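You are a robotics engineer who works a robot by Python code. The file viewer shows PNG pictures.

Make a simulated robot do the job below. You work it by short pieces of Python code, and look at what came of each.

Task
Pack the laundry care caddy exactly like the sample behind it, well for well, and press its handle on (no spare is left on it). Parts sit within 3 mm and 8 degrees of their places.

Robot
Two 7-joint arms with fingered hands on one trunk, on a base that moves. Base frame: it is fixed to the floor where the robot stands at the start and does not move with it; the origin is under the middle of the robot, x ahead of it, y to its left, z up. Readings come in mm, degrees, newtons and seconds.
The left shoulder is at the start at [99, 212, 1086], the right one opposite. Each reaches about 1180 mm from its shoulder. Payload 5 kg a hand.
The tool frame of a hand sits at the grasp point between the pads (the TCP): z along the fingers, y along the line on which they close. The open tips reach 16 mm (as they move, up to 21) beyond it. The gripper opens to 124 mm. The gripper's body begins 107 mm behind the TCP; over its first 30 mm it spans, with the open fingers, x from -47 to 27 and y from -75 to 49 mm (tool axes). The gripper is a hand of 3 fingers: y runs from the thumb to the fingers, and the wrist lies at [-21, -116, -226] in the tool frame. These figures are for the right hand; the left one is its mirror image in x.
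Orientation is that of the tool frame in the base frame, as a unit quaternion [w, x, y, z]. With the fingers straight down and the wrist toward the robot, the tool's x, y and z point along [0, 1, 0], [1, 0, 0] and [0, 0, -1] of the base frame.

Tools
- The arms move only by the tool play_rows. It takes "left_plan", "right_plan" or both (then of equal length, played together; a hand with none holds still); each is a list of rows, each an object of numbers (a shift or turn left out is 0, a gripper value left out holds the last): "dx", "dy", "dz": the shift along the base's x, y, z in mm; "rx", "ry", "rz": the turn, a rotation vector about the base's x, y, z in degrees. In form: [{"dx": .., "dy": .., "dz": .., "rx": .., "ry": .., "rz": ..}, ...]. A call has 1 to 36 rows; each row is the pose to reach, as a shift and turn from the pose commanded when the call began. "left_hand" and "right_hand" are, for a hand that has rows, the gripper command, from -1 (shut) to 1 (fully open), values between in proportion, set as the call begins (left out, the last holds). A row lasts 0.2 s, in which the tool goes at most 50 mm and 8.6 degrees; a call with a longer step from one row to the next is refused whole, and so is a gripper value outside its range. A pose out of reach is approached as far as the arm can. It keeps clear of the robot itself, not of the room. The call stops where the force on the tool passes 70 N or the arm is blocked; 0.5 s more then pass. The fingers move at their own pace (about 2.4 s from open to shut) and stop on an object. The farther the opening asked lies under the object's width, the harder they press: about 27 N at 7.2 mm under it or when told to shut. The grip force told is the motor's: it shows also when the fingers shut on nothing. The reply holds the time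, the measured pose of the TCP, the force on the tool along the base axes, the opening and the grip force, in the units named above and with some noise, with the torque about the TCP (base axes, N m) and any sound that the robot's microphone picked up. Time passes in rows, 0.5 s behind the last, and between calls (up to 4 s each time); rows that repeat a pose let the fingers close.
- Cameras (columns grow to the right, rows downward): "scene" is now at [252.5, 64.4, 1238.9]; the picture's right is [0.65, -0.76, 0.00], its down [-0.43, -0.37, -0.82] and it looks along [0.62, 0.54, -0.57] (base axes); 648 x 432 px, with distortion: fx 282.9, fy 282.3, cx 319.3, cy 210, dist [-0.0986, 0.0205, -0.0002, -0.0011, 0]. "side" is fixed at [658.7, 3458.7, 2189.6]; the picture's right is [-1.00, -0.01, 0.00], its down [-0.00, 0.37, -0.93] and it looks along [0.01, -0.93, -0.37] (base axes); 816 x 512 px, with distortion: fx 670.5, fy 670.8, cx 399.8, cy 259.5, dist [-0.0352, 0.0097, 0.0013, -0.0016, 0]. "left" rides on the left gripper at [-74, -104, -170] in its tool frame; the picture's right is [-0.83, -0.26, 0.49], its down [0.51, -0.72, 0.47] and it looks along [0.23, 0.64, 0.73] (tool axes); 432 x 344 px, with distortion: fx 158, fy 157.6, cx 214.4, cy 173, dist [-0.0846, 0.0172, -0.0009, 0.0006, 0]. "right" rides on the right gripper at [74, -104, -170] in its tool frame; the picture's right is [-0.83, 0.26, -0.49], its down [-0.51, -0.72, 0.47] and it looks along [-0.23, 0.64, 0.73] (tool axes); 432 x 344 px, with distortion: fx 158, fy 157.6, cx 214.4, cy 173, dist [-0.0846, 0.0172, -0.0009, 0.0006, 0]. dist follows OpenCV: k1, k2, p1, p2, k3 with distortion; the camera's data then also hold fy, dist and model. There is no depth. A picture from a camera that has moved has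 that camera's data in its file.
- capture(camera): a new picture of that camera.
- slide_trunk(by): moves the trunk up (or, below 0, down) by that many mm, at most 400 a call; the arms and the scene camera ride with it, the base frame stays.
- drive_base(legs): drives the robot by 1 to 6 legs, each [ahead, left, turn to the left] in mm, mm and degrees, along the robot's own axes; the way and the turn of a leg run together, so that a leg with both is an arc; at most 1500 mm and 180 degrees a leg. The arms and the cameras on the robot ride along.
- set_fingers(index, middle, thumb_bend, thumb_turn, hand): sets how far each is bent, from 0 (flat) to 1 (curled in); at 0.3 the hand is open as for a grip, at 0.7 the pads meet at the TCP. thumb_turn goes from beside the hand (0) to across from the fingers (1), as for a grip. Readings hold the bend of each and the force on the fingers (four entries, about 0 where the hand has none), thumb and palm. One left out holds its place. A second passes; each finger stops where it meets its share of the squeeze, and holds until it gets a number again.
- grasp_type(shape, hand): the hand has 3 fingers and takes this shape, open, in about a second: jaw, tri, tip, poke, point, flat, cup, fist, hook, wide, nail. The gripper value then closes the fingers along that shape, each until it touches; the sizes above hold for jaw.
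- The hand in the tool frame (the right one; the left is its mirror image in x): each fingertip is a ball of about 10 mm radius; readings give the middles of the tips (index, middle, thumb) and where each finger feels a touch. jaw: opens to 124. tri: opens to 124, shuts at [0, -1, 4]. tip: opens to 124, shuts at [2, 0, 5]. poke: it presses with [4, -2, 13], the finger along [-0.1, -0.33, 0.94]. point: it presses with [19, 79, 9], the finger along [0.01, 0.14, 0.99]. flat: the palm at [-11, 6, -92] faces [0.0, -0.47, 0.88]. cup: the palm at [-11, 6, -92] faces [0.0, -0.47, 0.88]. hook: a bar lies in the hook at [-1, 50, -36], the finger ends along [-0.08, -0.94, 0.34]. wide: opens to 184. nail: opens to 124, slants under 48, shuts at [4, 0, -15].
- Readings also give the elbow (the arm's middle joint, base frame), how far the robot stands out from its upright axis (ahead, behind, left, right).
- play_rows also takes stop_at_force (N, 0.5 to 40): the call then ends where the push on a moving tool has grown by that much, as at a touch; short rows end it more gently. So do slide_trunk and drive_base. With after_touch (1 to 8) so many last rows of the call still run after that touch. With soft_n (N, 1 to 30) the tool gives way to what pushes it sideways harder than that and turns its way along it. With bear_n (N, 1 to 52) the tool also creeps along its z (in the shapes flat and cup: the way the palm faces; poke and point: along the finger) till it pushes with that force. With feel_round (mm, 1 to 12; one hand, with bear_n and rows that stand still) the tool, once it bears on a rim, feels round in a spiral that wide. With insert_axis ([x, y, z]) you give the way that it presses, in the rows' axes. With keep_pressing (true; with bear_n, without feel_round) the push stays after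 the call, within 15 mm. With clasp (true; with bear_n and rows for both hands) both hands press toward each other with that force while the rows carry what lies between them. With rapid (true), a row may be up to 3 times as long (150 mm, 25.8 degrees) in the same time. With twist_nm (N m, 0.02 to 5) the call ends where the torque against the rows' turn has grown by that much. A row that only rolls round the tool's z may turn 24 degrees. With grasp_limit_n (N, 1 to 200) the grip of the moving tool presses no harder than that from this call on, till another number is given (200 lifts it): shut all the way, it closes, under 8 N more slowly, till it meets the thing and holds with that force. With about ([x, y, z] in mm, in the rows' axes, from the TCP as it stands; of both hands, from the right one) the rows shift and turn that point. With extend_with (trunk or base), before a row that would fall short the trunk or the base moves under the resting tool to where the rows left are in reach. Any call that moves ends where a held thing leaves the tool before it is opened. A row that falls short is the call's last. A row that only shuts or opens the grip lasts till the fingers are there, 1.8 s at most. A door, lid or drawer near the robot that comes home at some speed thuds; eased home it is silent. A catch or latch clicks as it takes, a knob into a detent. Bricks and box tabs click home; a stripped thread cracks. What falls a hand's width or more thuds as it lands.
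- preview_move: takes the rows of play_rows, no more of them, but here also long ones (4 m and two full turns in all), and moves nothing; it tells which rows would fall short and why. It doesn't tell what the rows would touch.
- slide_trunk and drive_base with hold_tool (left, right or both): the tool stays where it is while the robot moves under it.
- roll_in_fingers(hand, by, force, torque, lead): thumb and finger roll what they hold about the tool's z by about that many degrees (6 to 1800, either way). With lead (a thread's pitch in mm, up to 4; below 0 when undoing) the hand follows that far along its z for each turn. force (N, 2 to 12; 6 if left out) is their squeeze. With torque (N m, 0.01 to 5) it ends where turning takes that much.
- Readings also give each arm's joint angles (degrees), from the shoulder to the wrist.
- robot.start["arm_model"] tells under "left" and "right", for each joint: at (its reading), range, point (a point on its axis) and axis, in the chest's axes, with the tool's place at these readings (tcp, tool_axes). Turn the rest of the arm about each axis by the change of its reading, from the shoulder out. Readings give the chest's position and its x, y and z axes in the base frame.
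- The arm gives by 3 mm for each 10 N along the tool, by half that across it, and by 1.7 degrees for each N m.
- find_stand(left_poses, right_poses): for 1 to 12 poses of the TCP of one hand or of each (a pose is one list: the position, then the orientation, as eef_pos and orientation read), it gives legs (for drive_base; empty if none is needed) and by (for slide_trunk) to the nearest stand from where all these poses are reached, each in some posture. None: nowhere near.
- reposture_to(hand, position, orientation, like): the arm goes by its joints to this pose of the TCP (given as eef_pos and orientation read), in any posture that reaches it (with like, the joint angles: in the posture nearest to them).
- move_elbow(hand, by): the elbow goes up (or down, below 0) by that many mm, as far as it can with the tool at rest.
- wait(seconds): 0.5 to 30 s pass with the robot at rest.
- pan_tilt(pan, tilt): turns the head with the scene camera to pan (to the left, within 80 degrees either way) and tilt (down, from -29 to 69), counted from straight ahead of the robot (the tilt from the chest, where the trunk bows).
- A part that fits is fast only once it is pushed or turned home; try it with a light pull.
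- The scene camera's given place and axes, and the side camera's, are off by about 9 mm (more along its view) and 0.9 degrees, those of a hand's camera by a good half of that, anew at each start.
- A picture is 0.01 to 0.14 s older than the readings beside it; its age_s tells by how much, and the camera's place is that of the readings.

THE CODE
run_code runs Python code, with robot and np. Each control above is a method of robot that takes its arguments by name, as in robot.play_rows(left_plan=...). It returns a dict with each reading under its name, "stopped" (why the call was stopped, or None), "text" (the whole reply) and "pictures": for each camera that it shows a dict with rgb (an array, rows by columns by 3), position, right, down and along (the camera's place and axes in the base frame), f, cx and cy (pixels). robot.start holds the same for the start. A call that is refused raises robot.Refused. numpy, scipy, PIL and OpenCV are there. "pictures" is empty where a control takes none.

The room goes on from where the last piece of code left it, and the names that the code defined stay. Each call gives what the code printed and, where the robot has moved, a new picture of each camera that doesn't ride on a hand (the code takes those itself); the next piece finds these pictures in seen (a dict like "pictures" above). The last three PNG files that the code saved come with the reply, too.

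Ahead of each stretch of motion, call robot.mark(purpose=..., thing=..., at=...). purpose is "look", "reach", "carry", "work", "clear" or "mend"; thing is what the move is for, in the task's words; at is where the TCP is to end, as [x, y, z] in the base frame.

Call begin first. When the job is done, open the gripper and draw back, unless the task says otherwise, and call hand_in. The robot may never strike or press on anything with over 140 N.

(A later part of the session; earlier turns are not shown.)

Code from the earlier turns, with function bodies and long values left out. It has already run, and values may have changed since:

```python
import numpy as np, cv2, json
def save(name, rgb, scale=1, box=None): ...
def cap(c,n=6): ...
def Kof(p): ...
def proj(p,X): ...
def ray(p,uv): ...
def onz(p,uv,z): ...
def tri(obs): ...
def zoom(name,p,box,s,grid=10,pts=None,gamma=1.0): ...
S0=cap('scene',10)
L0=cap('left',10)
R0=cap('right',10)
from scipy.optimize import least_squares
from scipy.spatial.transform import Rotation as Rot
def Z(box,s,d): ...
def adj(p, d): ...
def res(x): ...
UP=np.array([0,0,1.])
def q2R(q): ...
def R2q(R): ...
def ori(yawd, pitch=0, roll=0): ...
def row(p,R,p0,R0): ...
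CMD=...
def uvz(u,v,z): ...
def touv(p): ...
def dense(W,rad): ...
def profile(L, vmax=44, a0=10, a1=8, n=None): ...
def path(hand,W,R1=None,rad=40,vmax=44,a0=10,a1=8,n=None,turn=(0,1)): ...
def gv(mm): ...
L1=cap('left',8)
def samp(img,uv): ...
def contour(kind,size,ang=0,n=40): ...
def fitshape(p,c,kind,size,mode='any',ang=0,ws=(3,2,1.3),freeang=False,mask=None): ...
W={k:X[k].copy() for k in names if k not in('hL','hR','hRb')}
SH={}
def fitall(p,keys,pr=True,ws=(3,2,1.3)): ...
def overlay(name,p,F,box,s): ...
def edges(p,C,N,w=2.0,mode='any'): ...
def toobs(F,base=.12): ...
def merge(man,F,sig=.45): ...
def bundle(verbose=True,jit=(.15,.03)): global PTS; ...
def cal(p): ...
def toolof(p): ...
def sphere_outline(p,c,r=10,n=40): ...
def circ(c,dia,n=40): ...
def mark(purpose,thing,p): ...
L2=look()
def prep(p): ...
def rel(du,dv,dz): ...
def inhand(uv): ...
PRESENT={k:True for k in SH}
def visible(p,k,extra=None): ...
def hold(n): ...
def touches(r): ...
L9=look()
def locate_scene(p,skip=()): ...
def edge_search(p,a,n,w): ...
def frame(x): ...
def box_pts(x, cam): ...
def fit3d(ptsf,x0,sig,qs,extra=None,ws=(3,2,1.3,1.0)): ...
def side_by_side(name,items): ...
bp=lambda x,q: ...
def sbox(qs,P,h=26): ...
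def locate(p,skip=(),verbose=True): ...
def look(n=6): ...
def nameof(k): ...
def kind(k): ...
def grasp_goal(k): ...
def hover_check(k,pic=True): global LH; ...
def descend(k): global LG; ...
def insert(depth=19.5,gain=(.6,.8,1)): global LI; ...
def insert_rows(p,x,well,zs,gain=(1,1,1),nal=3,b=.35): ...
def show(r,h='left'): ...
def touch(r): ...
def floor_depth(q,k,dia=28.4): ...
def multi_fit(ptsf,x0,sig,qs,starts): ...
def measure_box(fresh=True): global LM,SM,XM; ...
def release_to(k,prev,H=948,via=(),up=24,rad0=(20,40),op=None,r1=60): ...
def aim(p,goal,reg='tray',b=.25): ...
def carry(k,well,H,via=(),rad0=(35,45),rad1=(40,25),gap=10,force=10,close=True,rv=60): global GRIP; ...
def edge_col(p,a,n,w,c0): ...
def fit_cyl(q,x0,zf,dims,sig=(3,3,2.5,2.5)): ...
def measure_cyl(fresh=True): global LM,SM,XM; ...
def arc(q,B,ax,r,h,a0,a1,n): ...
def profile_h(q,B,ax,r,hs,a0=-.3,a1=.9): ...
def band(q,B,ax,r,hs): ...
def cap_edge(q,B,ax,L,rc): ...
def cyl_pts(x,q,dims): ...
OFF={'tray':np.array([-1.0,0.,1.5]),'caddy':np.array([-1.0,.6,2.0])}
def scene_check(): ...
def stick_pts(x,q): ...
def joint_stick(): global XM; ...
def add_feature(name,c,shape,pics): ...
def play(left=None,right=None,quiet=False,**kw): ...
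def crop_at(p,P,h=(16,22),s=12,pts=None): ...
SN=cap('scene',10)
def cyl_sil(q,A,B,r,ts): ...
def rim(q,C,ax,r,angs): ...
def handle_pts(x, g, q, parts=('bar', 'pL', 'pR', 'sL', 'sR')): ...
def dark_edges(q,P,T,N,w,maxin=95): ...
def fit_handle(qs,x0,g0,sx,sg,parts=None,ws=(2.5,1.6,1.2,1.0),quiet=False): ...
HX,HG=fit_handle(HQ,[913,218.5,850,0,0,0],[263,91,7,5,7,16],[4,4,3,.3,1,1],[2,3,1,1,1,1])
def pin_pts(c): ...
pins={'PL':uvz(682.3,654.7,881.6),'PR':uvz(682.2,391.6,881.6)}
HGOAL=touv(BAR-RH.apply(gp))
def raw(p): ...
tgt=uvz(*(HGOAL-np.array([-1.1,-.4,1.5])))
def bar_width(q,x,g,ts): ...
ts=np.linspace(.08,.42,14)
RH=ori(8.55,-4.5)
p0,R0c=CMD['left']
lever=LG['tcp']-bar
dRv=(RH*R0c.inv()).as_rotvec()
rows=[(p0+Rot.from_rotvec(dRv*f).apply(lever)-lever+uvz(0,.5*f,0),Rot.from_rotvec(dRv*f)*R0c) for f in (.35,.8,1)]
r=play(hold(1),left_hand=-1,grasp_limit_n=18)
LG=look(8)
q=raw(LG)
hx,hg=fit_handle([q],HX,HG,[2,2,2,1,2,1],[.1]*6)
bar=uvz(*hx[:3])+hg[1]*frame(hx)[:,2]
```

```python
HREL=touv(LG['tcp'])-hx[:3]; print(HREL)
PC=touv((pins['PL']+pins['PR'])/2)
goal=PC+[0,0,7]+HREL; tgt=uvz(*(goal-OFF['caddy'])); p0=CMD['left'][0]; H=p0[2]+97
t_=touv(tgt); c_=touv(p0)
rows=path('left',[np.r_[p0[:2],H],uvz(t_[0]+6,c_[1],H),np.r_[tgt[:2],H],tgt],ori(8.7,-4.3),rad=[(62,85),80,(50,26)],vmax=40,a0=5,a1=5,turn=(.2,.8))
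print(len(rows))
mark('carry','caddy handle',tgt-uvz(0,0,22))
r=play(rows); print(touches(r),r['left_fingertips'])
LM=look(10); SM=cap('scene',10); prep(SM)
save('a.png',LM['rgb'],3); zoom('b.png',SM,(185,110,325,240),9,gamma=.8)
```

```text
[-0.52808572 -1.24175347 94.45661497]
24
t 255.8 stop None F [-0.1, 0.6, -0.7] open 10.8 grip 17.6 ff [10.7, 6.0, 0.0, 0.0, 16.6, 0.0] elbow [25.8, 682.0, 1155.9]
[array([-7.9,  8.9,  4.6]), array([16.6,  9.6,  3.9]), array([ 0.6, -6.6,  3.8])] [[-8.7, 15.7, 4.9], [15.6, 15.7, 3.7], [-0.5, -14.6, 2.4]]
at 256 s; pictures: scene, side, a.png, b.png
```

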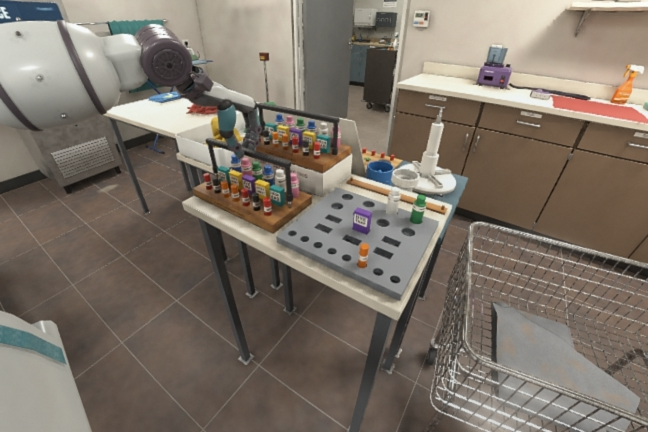

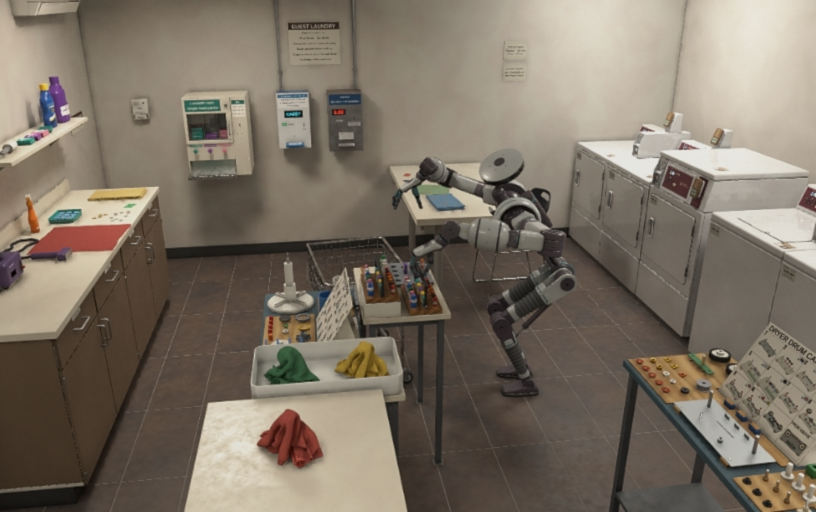

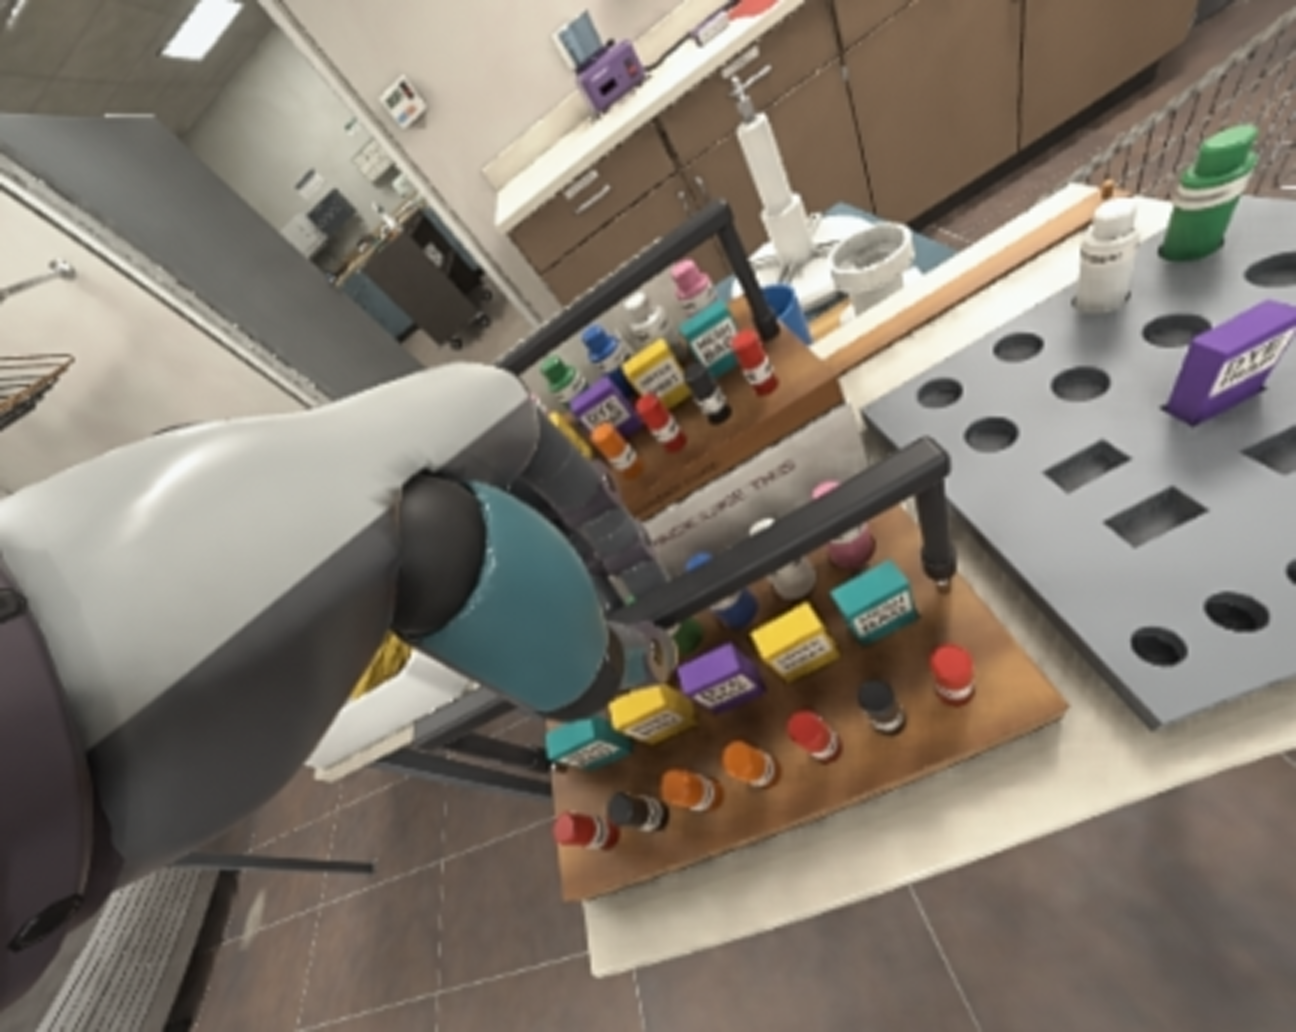

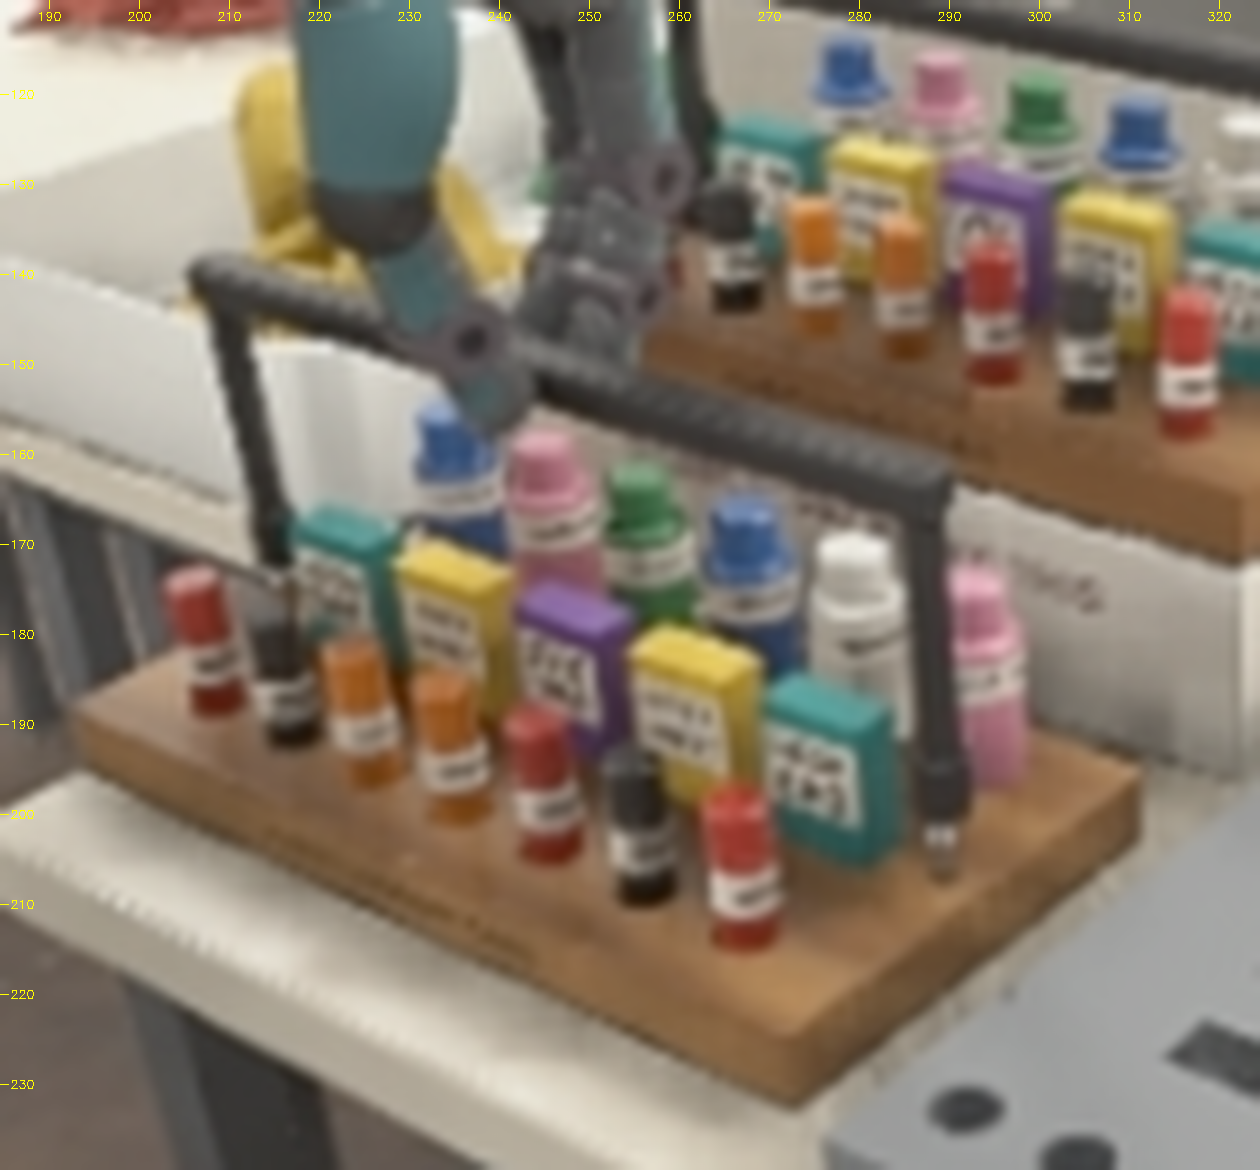

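```python
for k in ('yF','yB','pF'):
    c=W[k].copy(); c[2]=860.7; W['pk'+k]=c+uvz(-.2,0,0); SH['pk'+k]=('r',[18.8,36.9],'dark'); PRESENT['pk'+k]=True
for k in ('bluF','bluB','pinF','pinB'):
    c=W[k].copy(); c[2]=860.7; W['pk'+k]=c+uvz(-.1,0,0); SH['pk'+k]=('c',[29.],'dark'); PRESENT['pk'+k]=True
for k in ('r1','r2'):
    c=W[k].copy(); c[2]=860.7; W['pk'+k]=c; SH['pk'+k]=('c',[18.],'dark'); PRESENT['pk'+k]=True
q=locate(LM,skip=('pkpF',))
print({k:(np.round(f['d'],1).tolist(),round(f['good'],2)) for k,f in LM['F'].items()})
# has the head camera shifted since the start?
def shift(a,b,box):
    x0,y0,x1,y1=box; A=a['flt'][y0:y1,x0:x1].mean(-1).astype(np.float32); B=b['flt'][y0:y1,x0:x1].mean(-1).astype(np.float32)
    M=np.eye(2,3,dtype=np.float32); cc,M=cv2.findTransformECC(A,B,M,cv2.MOTION_TRANSLATION,(3,100,1e-6),None,1); return round(cc,3),np.round(M[:,2],2)
for box in ((295,135,345,172),(225,212,282,240),(180,186,200,215),(380,272,410,320),(296,196,316,210)): print(box,shift(S0,SM,box))
print(SM['position'],S0['position'],SM['along'],S0['along'])
s=dict(cal(S0)); s['rgb']=SM['rgb']; s['flt']=SM['flt']; s['spl']=SM['spl']; SM['q']=s
t=touv(LM['tcp']); x0=np.r_[t-HREL,0,-.3,0]
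hx,hg=fit_handle([q],x0,HG,[2,2,1,1,2,2],[.1]*6,parts=[('bar','pL','pR','sR')])
hx2,hg=fit_handle([q,s],x0,HG,[2,2,1,1,2,2],[.1]*6,parts=[('bar','pL','pR','sR'),('pL','pR','sL','sR')])
def feet(x):
    F=frame(x); O=uvz(*x[:3]); return {n:np.round(touv(O+sg*131.45*F[:,1]-pins[n]),2) for n,sg in (('PL',1),('PR',-1))}
print(feet(hx),feet(hx2))
pp=np.concatenate([pin_pts(pins['PL']),pin_pts(pins['PR'])])
hp=lambda q: proj(q,np.concatenate([handle_pts(hx2,hg,q)[0],pp]))
side_by_side('a.png',[(q,(135,225,200,272),11,hp(q)),(q,(296,140,330,204),11,hp(q))])
side_by_side('b.png',[(s,(200,132,230,184),14,hp(s)),(s,(274,156,304,212),14,hp(s))])
```

```text
located 13 tcp [681.68 521.95 982.01] vs cmd [-1.24  0.44  1.05] rot [-0.18 -0.34 -0.12] d [-0.84  0.12  0.79  0.04  0.04 -0.02]
{'greB': ([0.6, -0.9], 0.88), 'whiB': ([-0.5, 0.7], 0.7), 'inX4': ([0.2, -0.6], 0.86), 'inX5': ([0.2, -0.5], 0.97), 'pkwhiF': ([-0.3, 0.2], 0.85), 'pkyF': ([0.0, -0.0], 1.0), 'pkyB': ([-0.2, 0.0], 1.0), 'pkbluF': ([-0.2, 0.5], 1.0), 'pkbluB': ([-0.0, 0.4], 1.0), 'pkpinF': ([0.0, 0.4], 1.0), 'pkpinB': ([0.1, 0.4], 1.0), 'pkr1': ([-0.1, -0.0], 1.0), 'pkr2': ([0.1, -0.1], 1.0)}
(295, 135, 345, 172) (0.953, array([0.18, 0.78], dtype=float32))
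(225, 212, 282, 240) (0.949, array([0.49, 0.78], dtype=float32))
(180, 186, 200, 215) (0.99, array([0.58, 0.73], dtype=float32))
(380, 272, 410, 320) (0.888, array([-0.04,  0.57], dtype=float32))
(296, 196, 316, 210) (0.857, array([-0.05,  0.96], dtype=float32))
[ 251.8   64.5 1241.5] [ 252.5   64.4 1238.9] [ 0.6207  0.535  -0.5731] [ 0.6207  0.5351 -0.5731]
x [683.48 523.28 887.96  -0.5   -1.41   0.03] +- [0.18 0.21 0.64 0.22 0.25 0.17]
g [262.64  91.58   8.82   5.73   7.85  16.  ] +- [0.1  0.1  0.08 0.08 0.09 0.1 ] bias [0.03]
   left {'bar': (20, 0.07), 'pL': (14, 0.09), 'pR': (16, 0.12), 'sR': (8, 0.08), 'fR': (9, 0.12)}
x [683.82 522.86 886.16  -0.14  -0.87   0.27] +- [0.16 0.1  0.26 0.1  0.16 0.05]
g [262.63  91.63   8.86   5.75   7.81  16.  ] +- [0.1  0.11 0.08 0.08 0.08 0.1 ] bias [0.04 0.12]
   left {'bar': (21, 0.14), 'pL': (15, 0.46), 'pR': (16, 0.18), 'sR': (8, 0.12), 'fR': (9, 0.23)}
   scene {'pL': (16, 0.23), 'sL': (6, 0.51), 'fL': (9, 0.44), 'pR': (15, 0.08), 'sR': (8, 0.05), 'fR': (9, 0.28)}
{'PL': array([1.13, 0.02, 5.21]), 'PR': array([1.34, 0.23, 7.51])} {'PL': array([ 0.91, -0.39,  4.23]), 'PR': array([ 2.23, -0.18,  4.88])}
at 256 s; pictures: a.png, b.png
```

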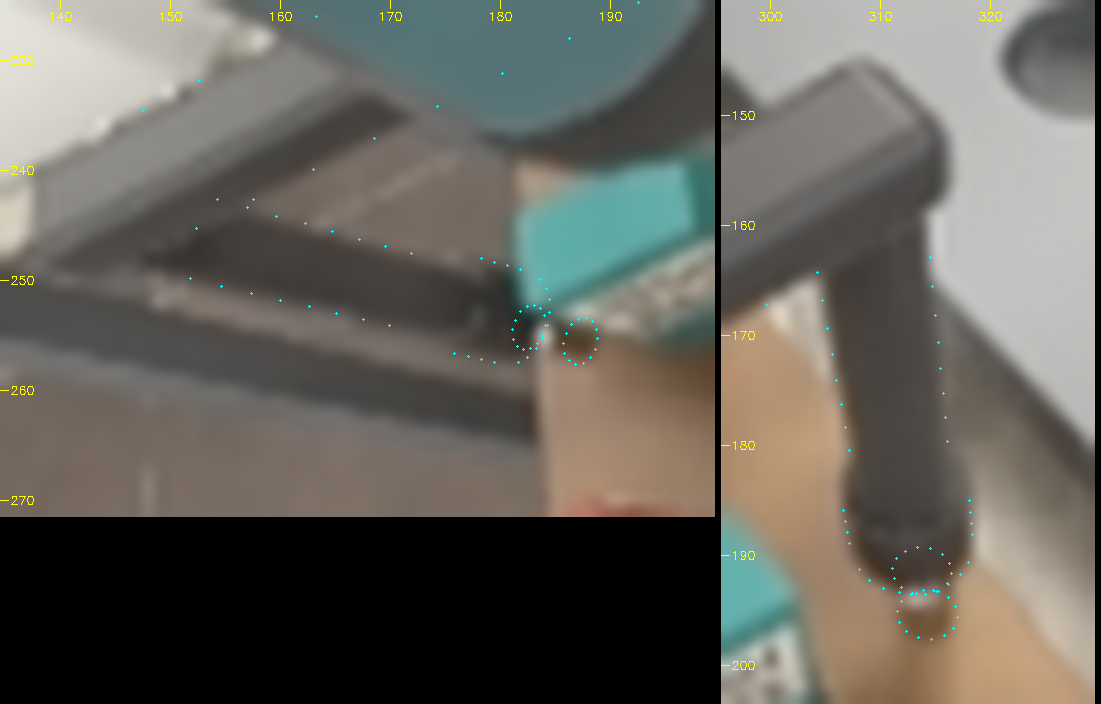

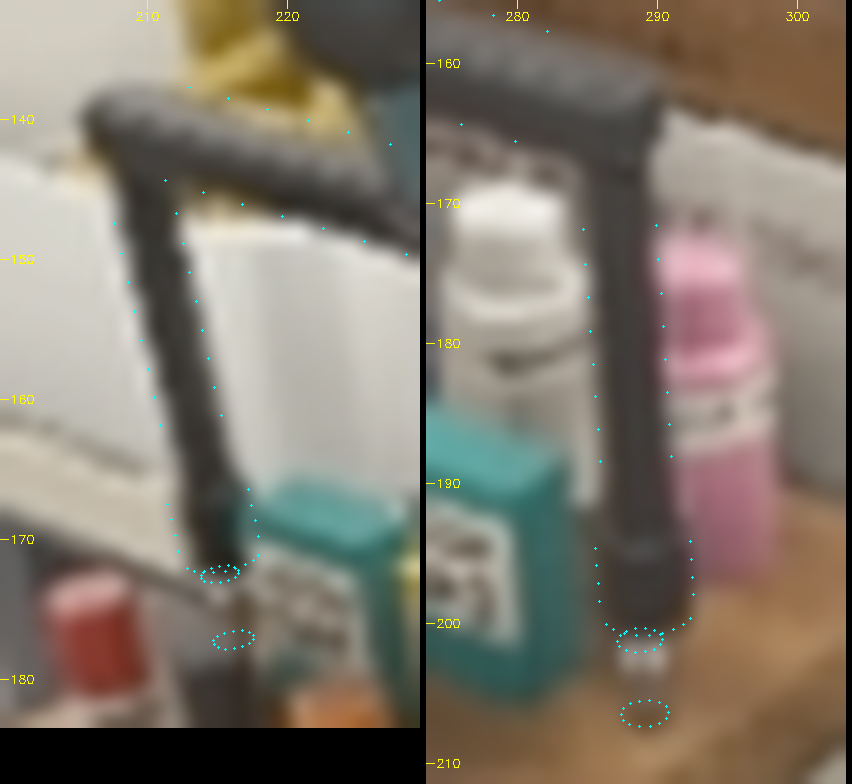

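```python
def relocate_scene(SM):
    q0=cal(SM); s0=cal(S0); P=[];UV=[];SG=[]
    for k in SH:
        if k.startswith('pk') and k!='pkpF':
            f=fitshape(q0,W[k],*SH[k],ws=(1.5,1.2))
            if f['good']>.9: P.append(W[k]); UV.append(f['uv']); SG.append(.15)
    for X3,h in ((uvz(607.3,380,858),(9,9)),(uvz(607,664,860),(6,8)),(uvz(755,380,860),(6,7)),(uvz(607,520,856),(14,5)),(uvz(799,376,925),(8,10)),(uvz(588,80,852),(8,8))):
        c=proj(s0,X3)[0]; box=(int(c[0]-h[0]),int(c[1]-h[1]),int(c[0]+h[0]),int(c[1]+h[1]))
        try: cc,d=shift(S0,SM,box)
        except Exception as e: continue
        if cc>.95 and h!=(14,5): P.append(X3); UV.append(c+d); SG.append(.12)
    res=lambda d: np.r_[((proj(adj(q0,d),P)-np.array(UV))/np.array(SG)[:,None]).ravel(),d/np.array([.8]*3+[.05]*3)]
    so=least_squares(res,np.zeros(6),loss='soft_l1'); print('scene',len(P),np.round(so.x,2),np.round(so.fun[:-6].reshape(-1,2)*np.array(SG)[:,None],2).tolist())
    SM['q']=adj(q0,so.x); return SM['q']
del SM['q']; s=relocate_scene(SM)
hx2,hg=fit_handle([q,s],x0,HG,[2,2,1,1,2,2],[.1]*6,parts=[('bar','pL','pR','sR'),('pL','pR','sL','sR')])
print(feet(hx),feet(hx2))
side_by_side('a.png',[(q,(135,225,200,272),11,hp(q)),(q,(296,140,330,204),11,hp(q))])
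side_by_side('b.png',[(s,(200,132,230,184),14,hp(s)),(s,(274,156,304,212),14,hp(s))])
side_by_side('c.png',[(q,(170,243,194,264),24,None),(q,(302,180,324,202),24,None)])
```

```text
scene 13 [-0.41 -0.05  0.72 -0.   -0.    0.  ] [[-0.12, -0.01], [-0.1, -0.09], [-0.03, -0.1], [-0.09, -0.02], [0.04, -0.01], [0.02, -0.03], [0.13, 0.09], [0.16, -0.07], [0.02, 0.03], [-0.01, 0.01], [-0.12, 0.14], [-0.04, 0.03], [0.4, 0.02]]
x [683.63 523.24 887.65  -0.27  -1.3    0.11] +- [0.14 0.1  0.22 0.09 0.14 0.05]
g [262.62  91.58   8.85   5.77   7.81  16.  ] +- [0.1  0.1  0.08 0.08 0.08 0.1 ] bias [0.02 0.06]
   left {'bar': (21, 0.13), 'pL': (14, 0.11), 'pR': (16, 0.18), 'sR': (8, 0.15), 'fR': (8, 0.12)}
   scene {'pL': (16, 0.16), 'sL': (6, 0.15), 'fL': (9, 0.34), 'pR': (15, 0.14), 'sR': (8, 0.1), 'fR': (9, 0.15)}
{'PL': array([1.13, 0.02, 5.21]), 'PR': array([1.34, 0.23, 7.51])} {'PL': array([ 1.1 , -0.02,  5.43]), 'PR': array([1.67, 0.19, 6.67])}
at 256 s; pictures: a.png, b.png, c.png
```

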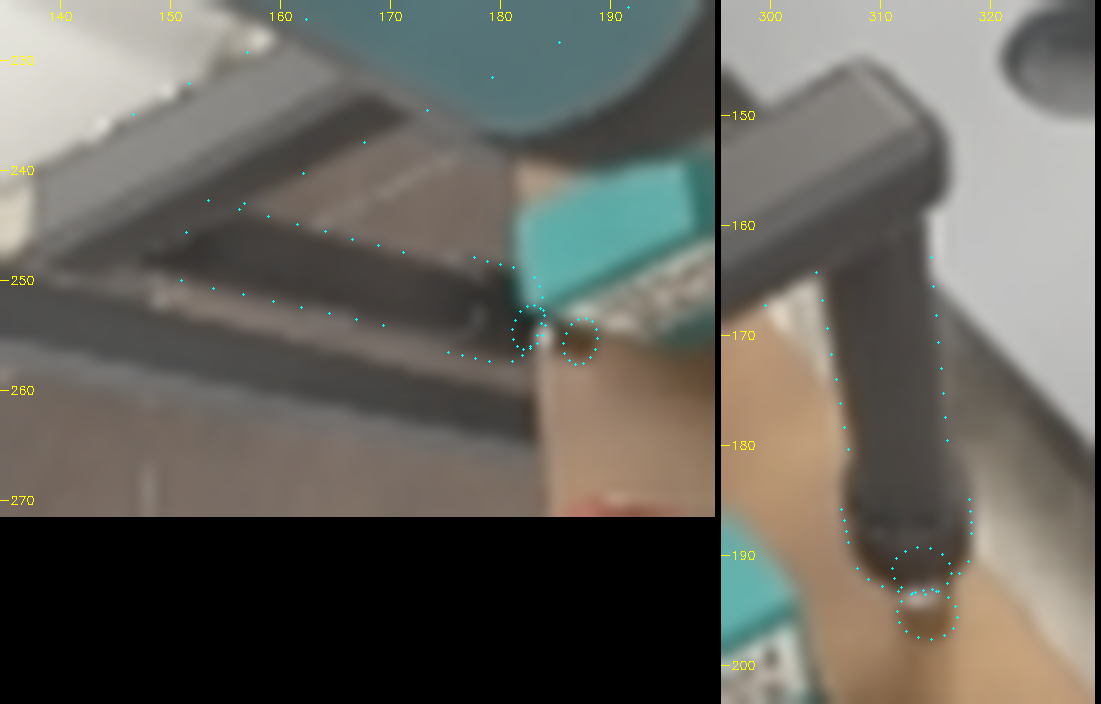

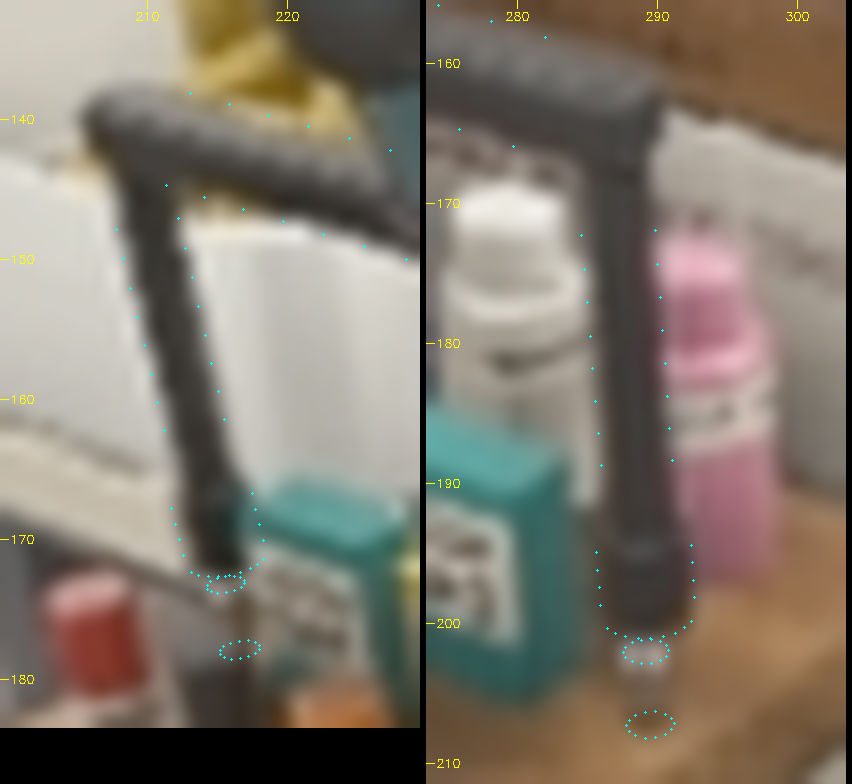

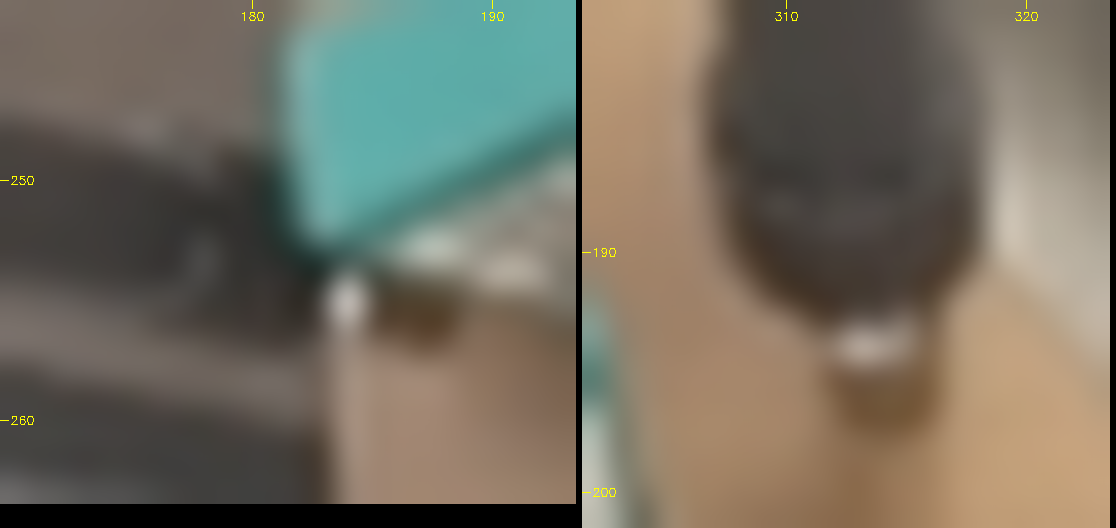

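```python
XH=hx2.copy(); XH[0]+=.1; XH[3]=-.33; XH[5]=.13
OFF['caddy']=np.array([-1.25,.3,1.8]); ROFF=np.array([-.1,-.2,-.08])
rows=insert_rows(LM,XH,(pins['PL']+pins['PR'])/2,[4.2,2.6,1.3,.2,-1,-2.5,-4.3,-6.3,-8.3,-10.3,-12.2,-13.6,-14.8],(1,1,1))
mark('carry','caddy handle',rows[-1][0])
r=play(rows,stop_at_force=6); print(r['left_torque'],touches(r),r['left_fingertips'])
def handle_state():
    global LM,SM,hx2,q,s
    LM=look(8); SM=cap('scene',8); prep(SM); q=locate(LM,skip=('pkpF',)); s=relocate_scene(SM)
    x0=np.r_[touv(LM['tcp'])-HREL+[.5,0,0],0,0,0]
    hx2,hg=fit_handle([q,s],x0,HG,[2,2,2,1,2,2],[.1]*6,parts=[('bar','pL','pR','sR'),('bar','pL','pR','sR')])
    print(feet(hx2))
    side_by_side('a.png',[(q,(135,225,200,272),9,hp(q)),(q,(296,140,330,204),9,hp(q))])
    side_by_side('b.png',[(s,(200,132,230,186),13,hp(s)),(s,(274,156,304,214),13,hp(s)),(s,(274,156,304,214),13,None)])
handle_state()
```

```text
t 258.7 stop None F [0.4, -0.3, 2.2] open 10.8 grip 17.9 ff [10.9, 6.2, 0.1, 0.0, 17.0, 0.0] elbow [30.5, 683.5, 1151.2]
[0.01, -0.02, 0.02] [array([-7.4,  8.8,  4.3]), array([15.8,  8.9,  4.3]), array([ 0.5, -7.2,  3.6])] [[-8.7, 15.7, 4.9], [15.6, 15.7, 3.7], [-0.5, -14.6, 2.4]]
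located 12 tcp [682.29 521.14 962.33] vs cmd [-1.3   0.16  2.7 ] rot [-0.14 -0.47  0.03] d [-0.59 -0.19  0.18  0.04 -0.04 -0.02]
scene 12 [-0.47  0.02  1.05 -0.   -0.01 -0.01] [[-0.09, 0.01], [-0.1, -0.08], [-0.07, -0.1], [-0.07, -0.06], [0.01, -0.01], [0.02, -0.02], [0.18, 0.06], [0.12, -0.07], [0.03, 0.04], [-0.01, 0.04], [-0.13, 0.14], [0.23, 0.02]]
x [682.62 522.89 867.34  -0.11  -0.08  -0.1 ] +- [0.14 0.09 0.2  0.08 0.14 0.04]
g [262.63  91.56   8.82   5.77   7.83  16.  ] +- [0.1  0.1  0.08 0.08 0.08 0.1 ] bias [ 0.04 -0.04]
   left {'bar': (15, 0.13), 'pL': (15, 0.05), 'pR': (16, 0.06), 'sR': (8, 0.05), 'fR': (9, 0.05)}
   scene {'bar': (27, 0.06), 'pL': (16, 0.15), 'pR': (16, 0.13), 'sR': (8, 0.06), 'fR': (9, 0.07)}
{'PL': array([  0.54,  -0.36, -14.51]), 'PR': array([  0.2 ,  -0.16, -14.  ])}
at 259 s; pictures: scene, side, a.png, b.png
```

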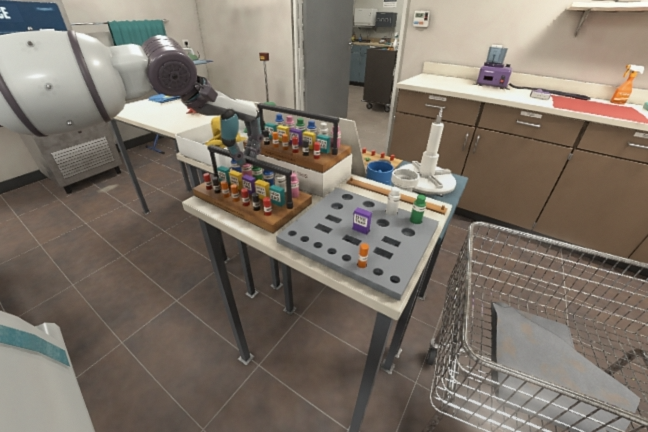

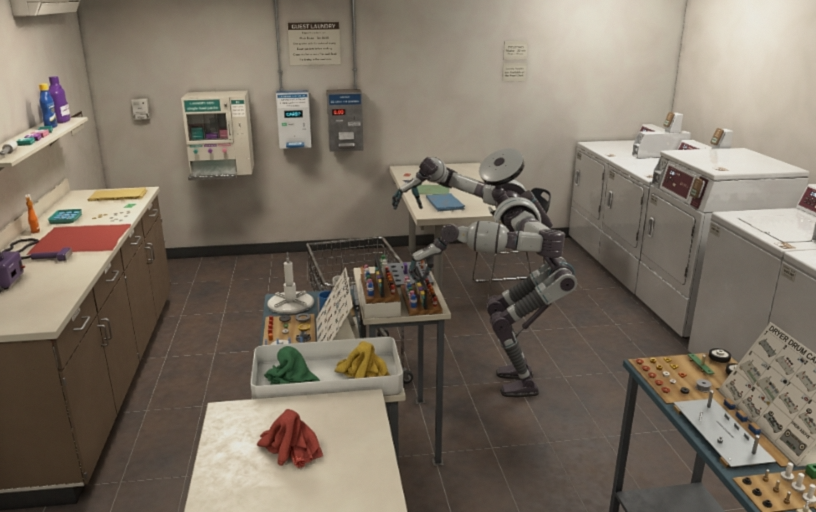

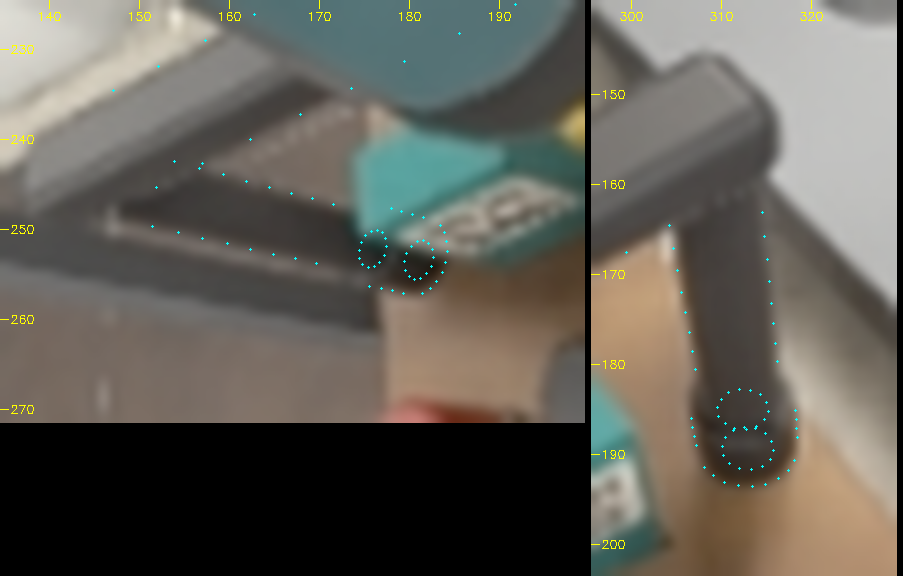

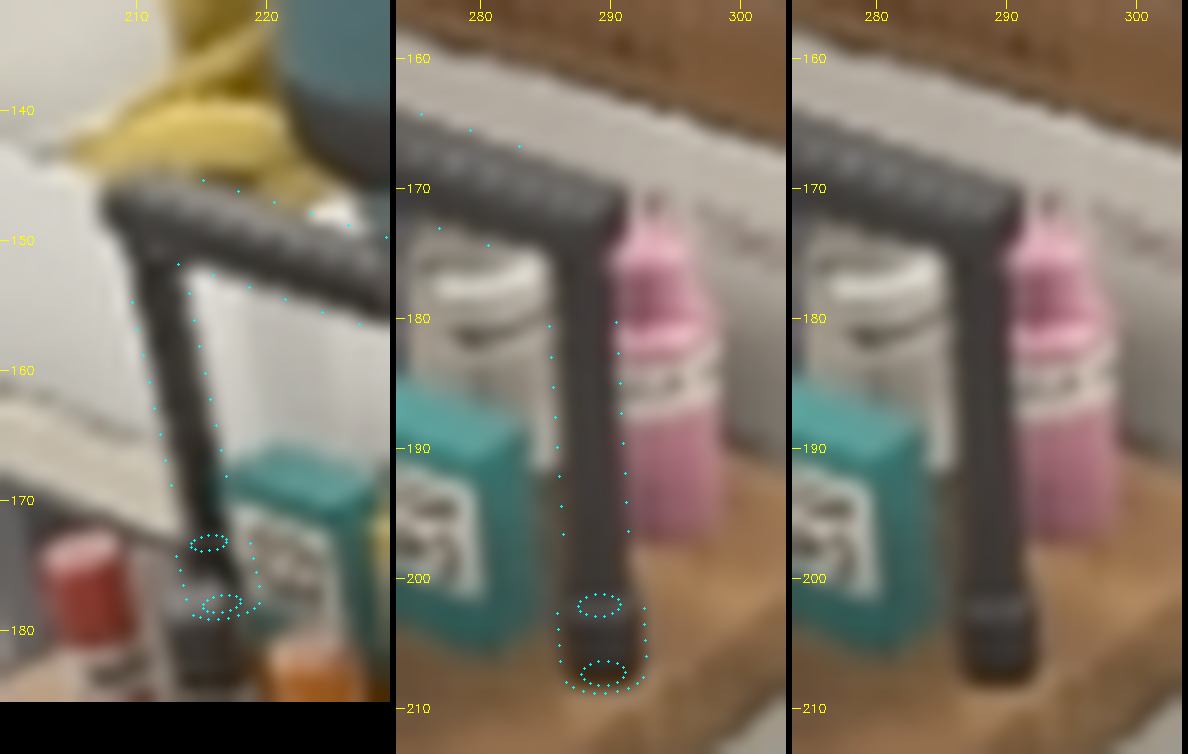

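```python
p0,R0c=CMD['left']; z_before=LM['tcp'][2]
rows=[(p0-dz*UP,R0c) for dz in (1,2.8,4.6,6.2,7.6,8.8,9.8,10.6)]
mark('work','caddy handle',rows[-1][0])
r=play(rows,stop_at_force=24,left_hand=-1,grasp_limit_n=200); print(r['text'])
handle_state()
```

```text
t 260.6 stop None F [-0.5, 3.6, 18.6] open 12.2 grip 26.6 ff [19.4, 10.2, 0.1, 0.0, 29.7, 0.0] elbow [30.2, 680.9, 1155.7]
   ['heard: snap']
t: 260.6
left_eef_pos: [598.1, 617.0, 958.8]
left_orientation: [0.021, 0.65, 0.759, 0.027]
left_force: [-0.5, 3.6, 18.6]
left_torque: [0.0, -0.02, 0.1]
left_opening: 12.2
left_gripper_force: 26.6
left_shape: jaw
left_bend: [0.67, 0.66, 0.67, 1.0]
left_finger forces: [19.4, 10.2, 0.1, 0.0, 29.7, 0.0]
left_fingertips: [[-9.1, 16.2, 5.2], [15.4, 16.1, 3.7], [-0.1, -13.8, 2.8]]
left_touch: [[-8.8, 9.1, 3.2], [15.3, 8.9, 4.4], [-0.3, -7.3, 3.6]]
left_joint angles: [95.8, 104.6, -54.8, 115.0, 81.7, -54.6, 26.9]
left_elbow: [30.2, 680.9, 1155.7]
right_eef_pos: [658.4, -151.4, 1059.8]
right_orientation: [0.0, 0.707, 0.707, 0.001]
right_force: [-0.1, -1.2, -0.5]
right_torque: [-0.01, 0.02, -0.01]
right_opening: 123.4
right_gripper_force: 0.0
right_shape: jaw
right_bend: [0.3, 0.3, 0.3, 0.97]
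right_finger forces: [0.1, 0.0, 0.0, 0.0, 0.0, 0.0]
right_fingertips: [[9.0, 70.9, 3.9], [-15.6, 72.2, 5.2], [0.5, -72.5, 2.2]]
right_joint angles: [128.7, 51.2, -65.2, 125.2, 71.2, -99.3, 67.9]
right_elbow: [424.4, -561.2, 1119.6]
left joints allow a turn about the tool's z of: [130.0, -80.0]
trunk travel left (down, up): [-277.0, 287.0]
robot x, y, heading: [0.5, -1.7, 0.2]
stands out: [754.0, 298.0, 764.0, 653.0]
chest position: [80.7, -0.8, 1100.0]
chest axes: [[0.8094, 0.0006, -0.5872], [0.0, 1.0, 0.001], [0.5872, -0.0008, 0.8094]]
head pan, tilt: [40.8, 35.0]
heard: snap
located 11 tcp [682.09 521.91 961.01] vs cmd [-1.5   0.93 11.98] rot [-0.14 -1.    0.19] d [-0.77  0.62  0.65 -0.02 -0.06 -0.04]
scene 13 [-0.19 -0.13  1.3   0.   -0.   -0.01] [[-0.21, 0.04], [-0.11, 0.03], [-0.06, -0.07], [-0.04, -0.03], [0.01, 0.03], [0.04, 0.0], [0.02, -0.03], [0.1, 0.05], [0.03, 0.05], [-0.1, 0.07], [-0.15, 0.18], [0.12, -0.1], [0.51, -0.1]]
x [682.42 523.17 867.46  -0.12   0.02  -0.15] +- [0.14 0.1  0.21 0.09 0.15 0.05]
g [262.63  91.54   8.8    5.75   7.88  16.  ] +- [0.1  0.11 0.08 0.08 0.09 0.1 ] bias [ 0.05 -0.06]
   left {'bar': (16, 0.11), 'pL': (15, 0.06), 'pR': (16, 0.1), 'sR': (8, 0.1), 'fR': (8, 0.04)}
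   scene {'bar': (24, 0.14), 'pL': (16, 0.14), 'pR': (16, 0.15), 'sR': (7, 0.06), 'fR': (9, 0.13)}
{'PL': array([  0.47,  -0.08, -14.41]), 'PR': array([ -0.12,   0.12, -13.87])}
at 261 s; pictures: scene, side, a.png, b.png
```

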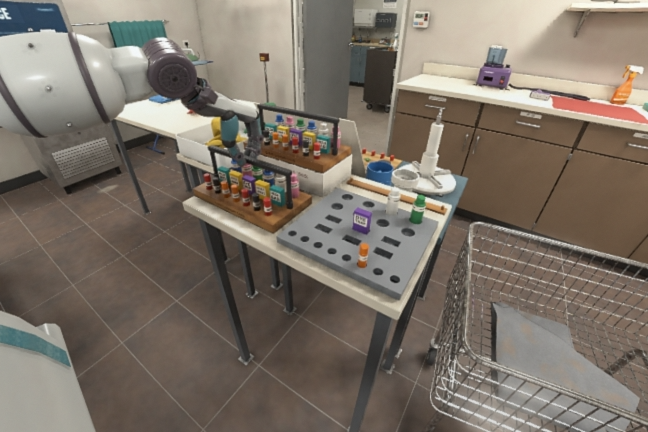

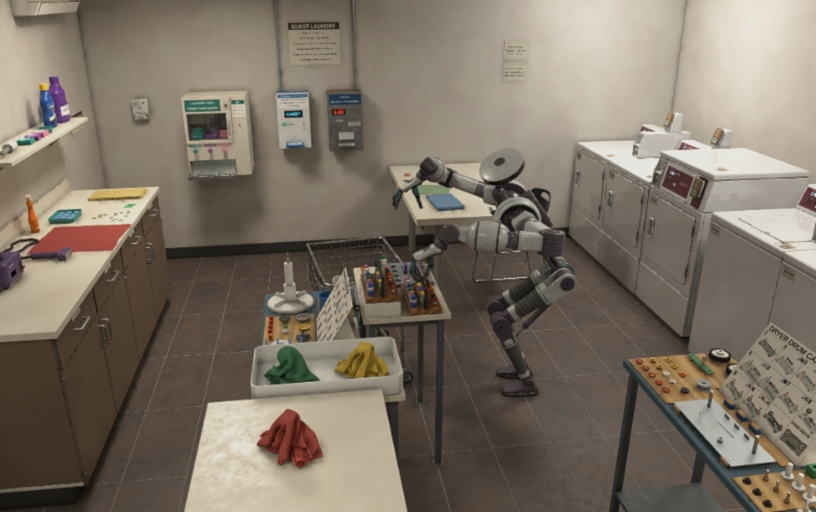

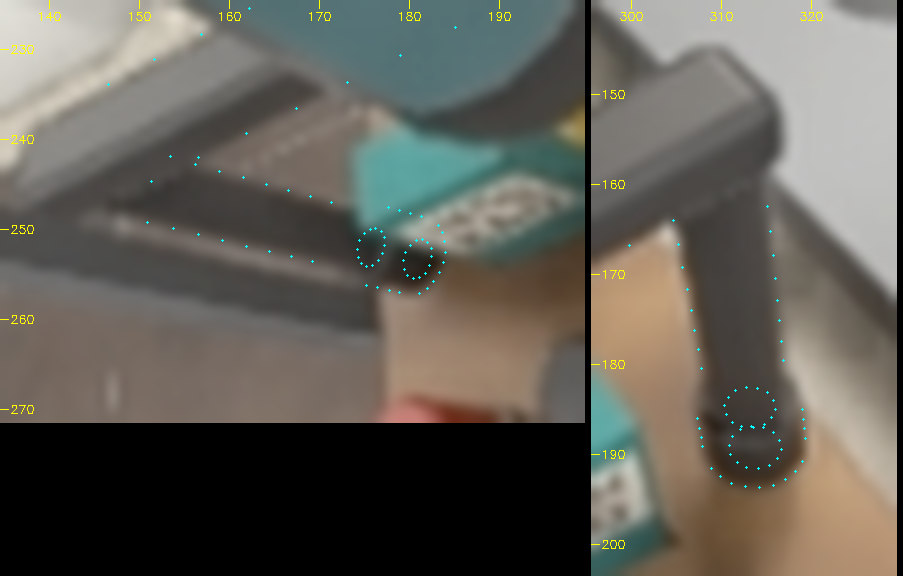

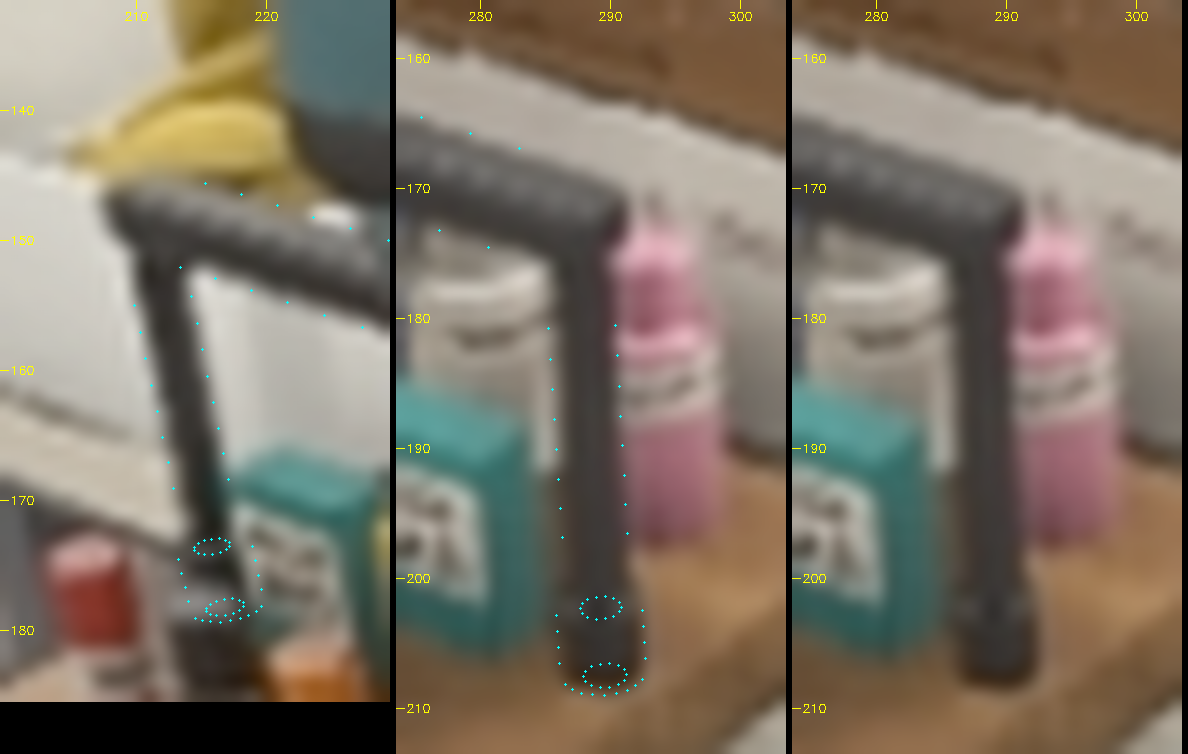

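```python
p0,R0c=CMD['left']
rows=[(p0+dz*UP,R0c) for dz in (3,7,10.5,12.8,14.0,14.0)]
mark('work','caddy handle',rows[-1][0])
r=play(rows); print(r['left_force'],r['left_torque'],r['text'].split('\n')[-1])
handle_state()
```

```text
t 261.9 stop None F [-1.7, 1.6, -4.2] open 11.8 grip 27.3 ff [16.8, 8.2, 0.1, 0.0, 26.3, 0.1] elbow [28.8, 680.5, 1153.4]
[-1.7, 1.6, -4.2] [0.04, -0.01, 0.06] head pan, tilt: [40.8, 35.0]
located 13 tcp [682.36 522.   962.13] vs cmd [-1.23  1.02 -0.9 ] rot [-0.16 -0.36  0.1 ] d [-0.46  1.17  1.46  0.05 -0.04 -0.05]
scene 13 [-0.37 -0.08  0.94  0.   -0.    0.  ] [[-0.13, -0.02], [-0.1, -0.03], [-0.0, -0.09], [-0.04, -0.03], [-0.02, -0.04], [0.06, -0.06], [0.1, 0.07], [0.16, -0.04], [-0.04, 0.04], [0.02, -0.01], [-0.1, 0.08], [-0.04, 0.05], [0.36, 0.05]]
x [682.39 523.24 867.46  -0.05   0.08  -0.16] +- [0.14 0.09 0.2  0.08 0.14 0.04]
g [262.63  91.58   8.85   5.76   7.81  16.  ] +- [0.1  0.1  0.07 0.08 0.08 0.1 ] bias [ 0.01 -0.02]
   left {'bar': (17, 0.09), 'pL': (15, 0.1), 'pR': (16, 0.1), 'sR': (8, 0.08), 'fR': (8, 0.02)}
   scene {'bar': (26, 0.08), 'pL': (16, 0.08), 'pR': (16, 0.1), 'sR': (7, 0.08), 'fR': (9, 0.07)}
{'PL': array([  0.46,  -0.01, -14.26]), 'PR': array([ -0.18,   0.19, -14.03])}
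at 262 s; pictures: scene, side, a.png, b.png
```

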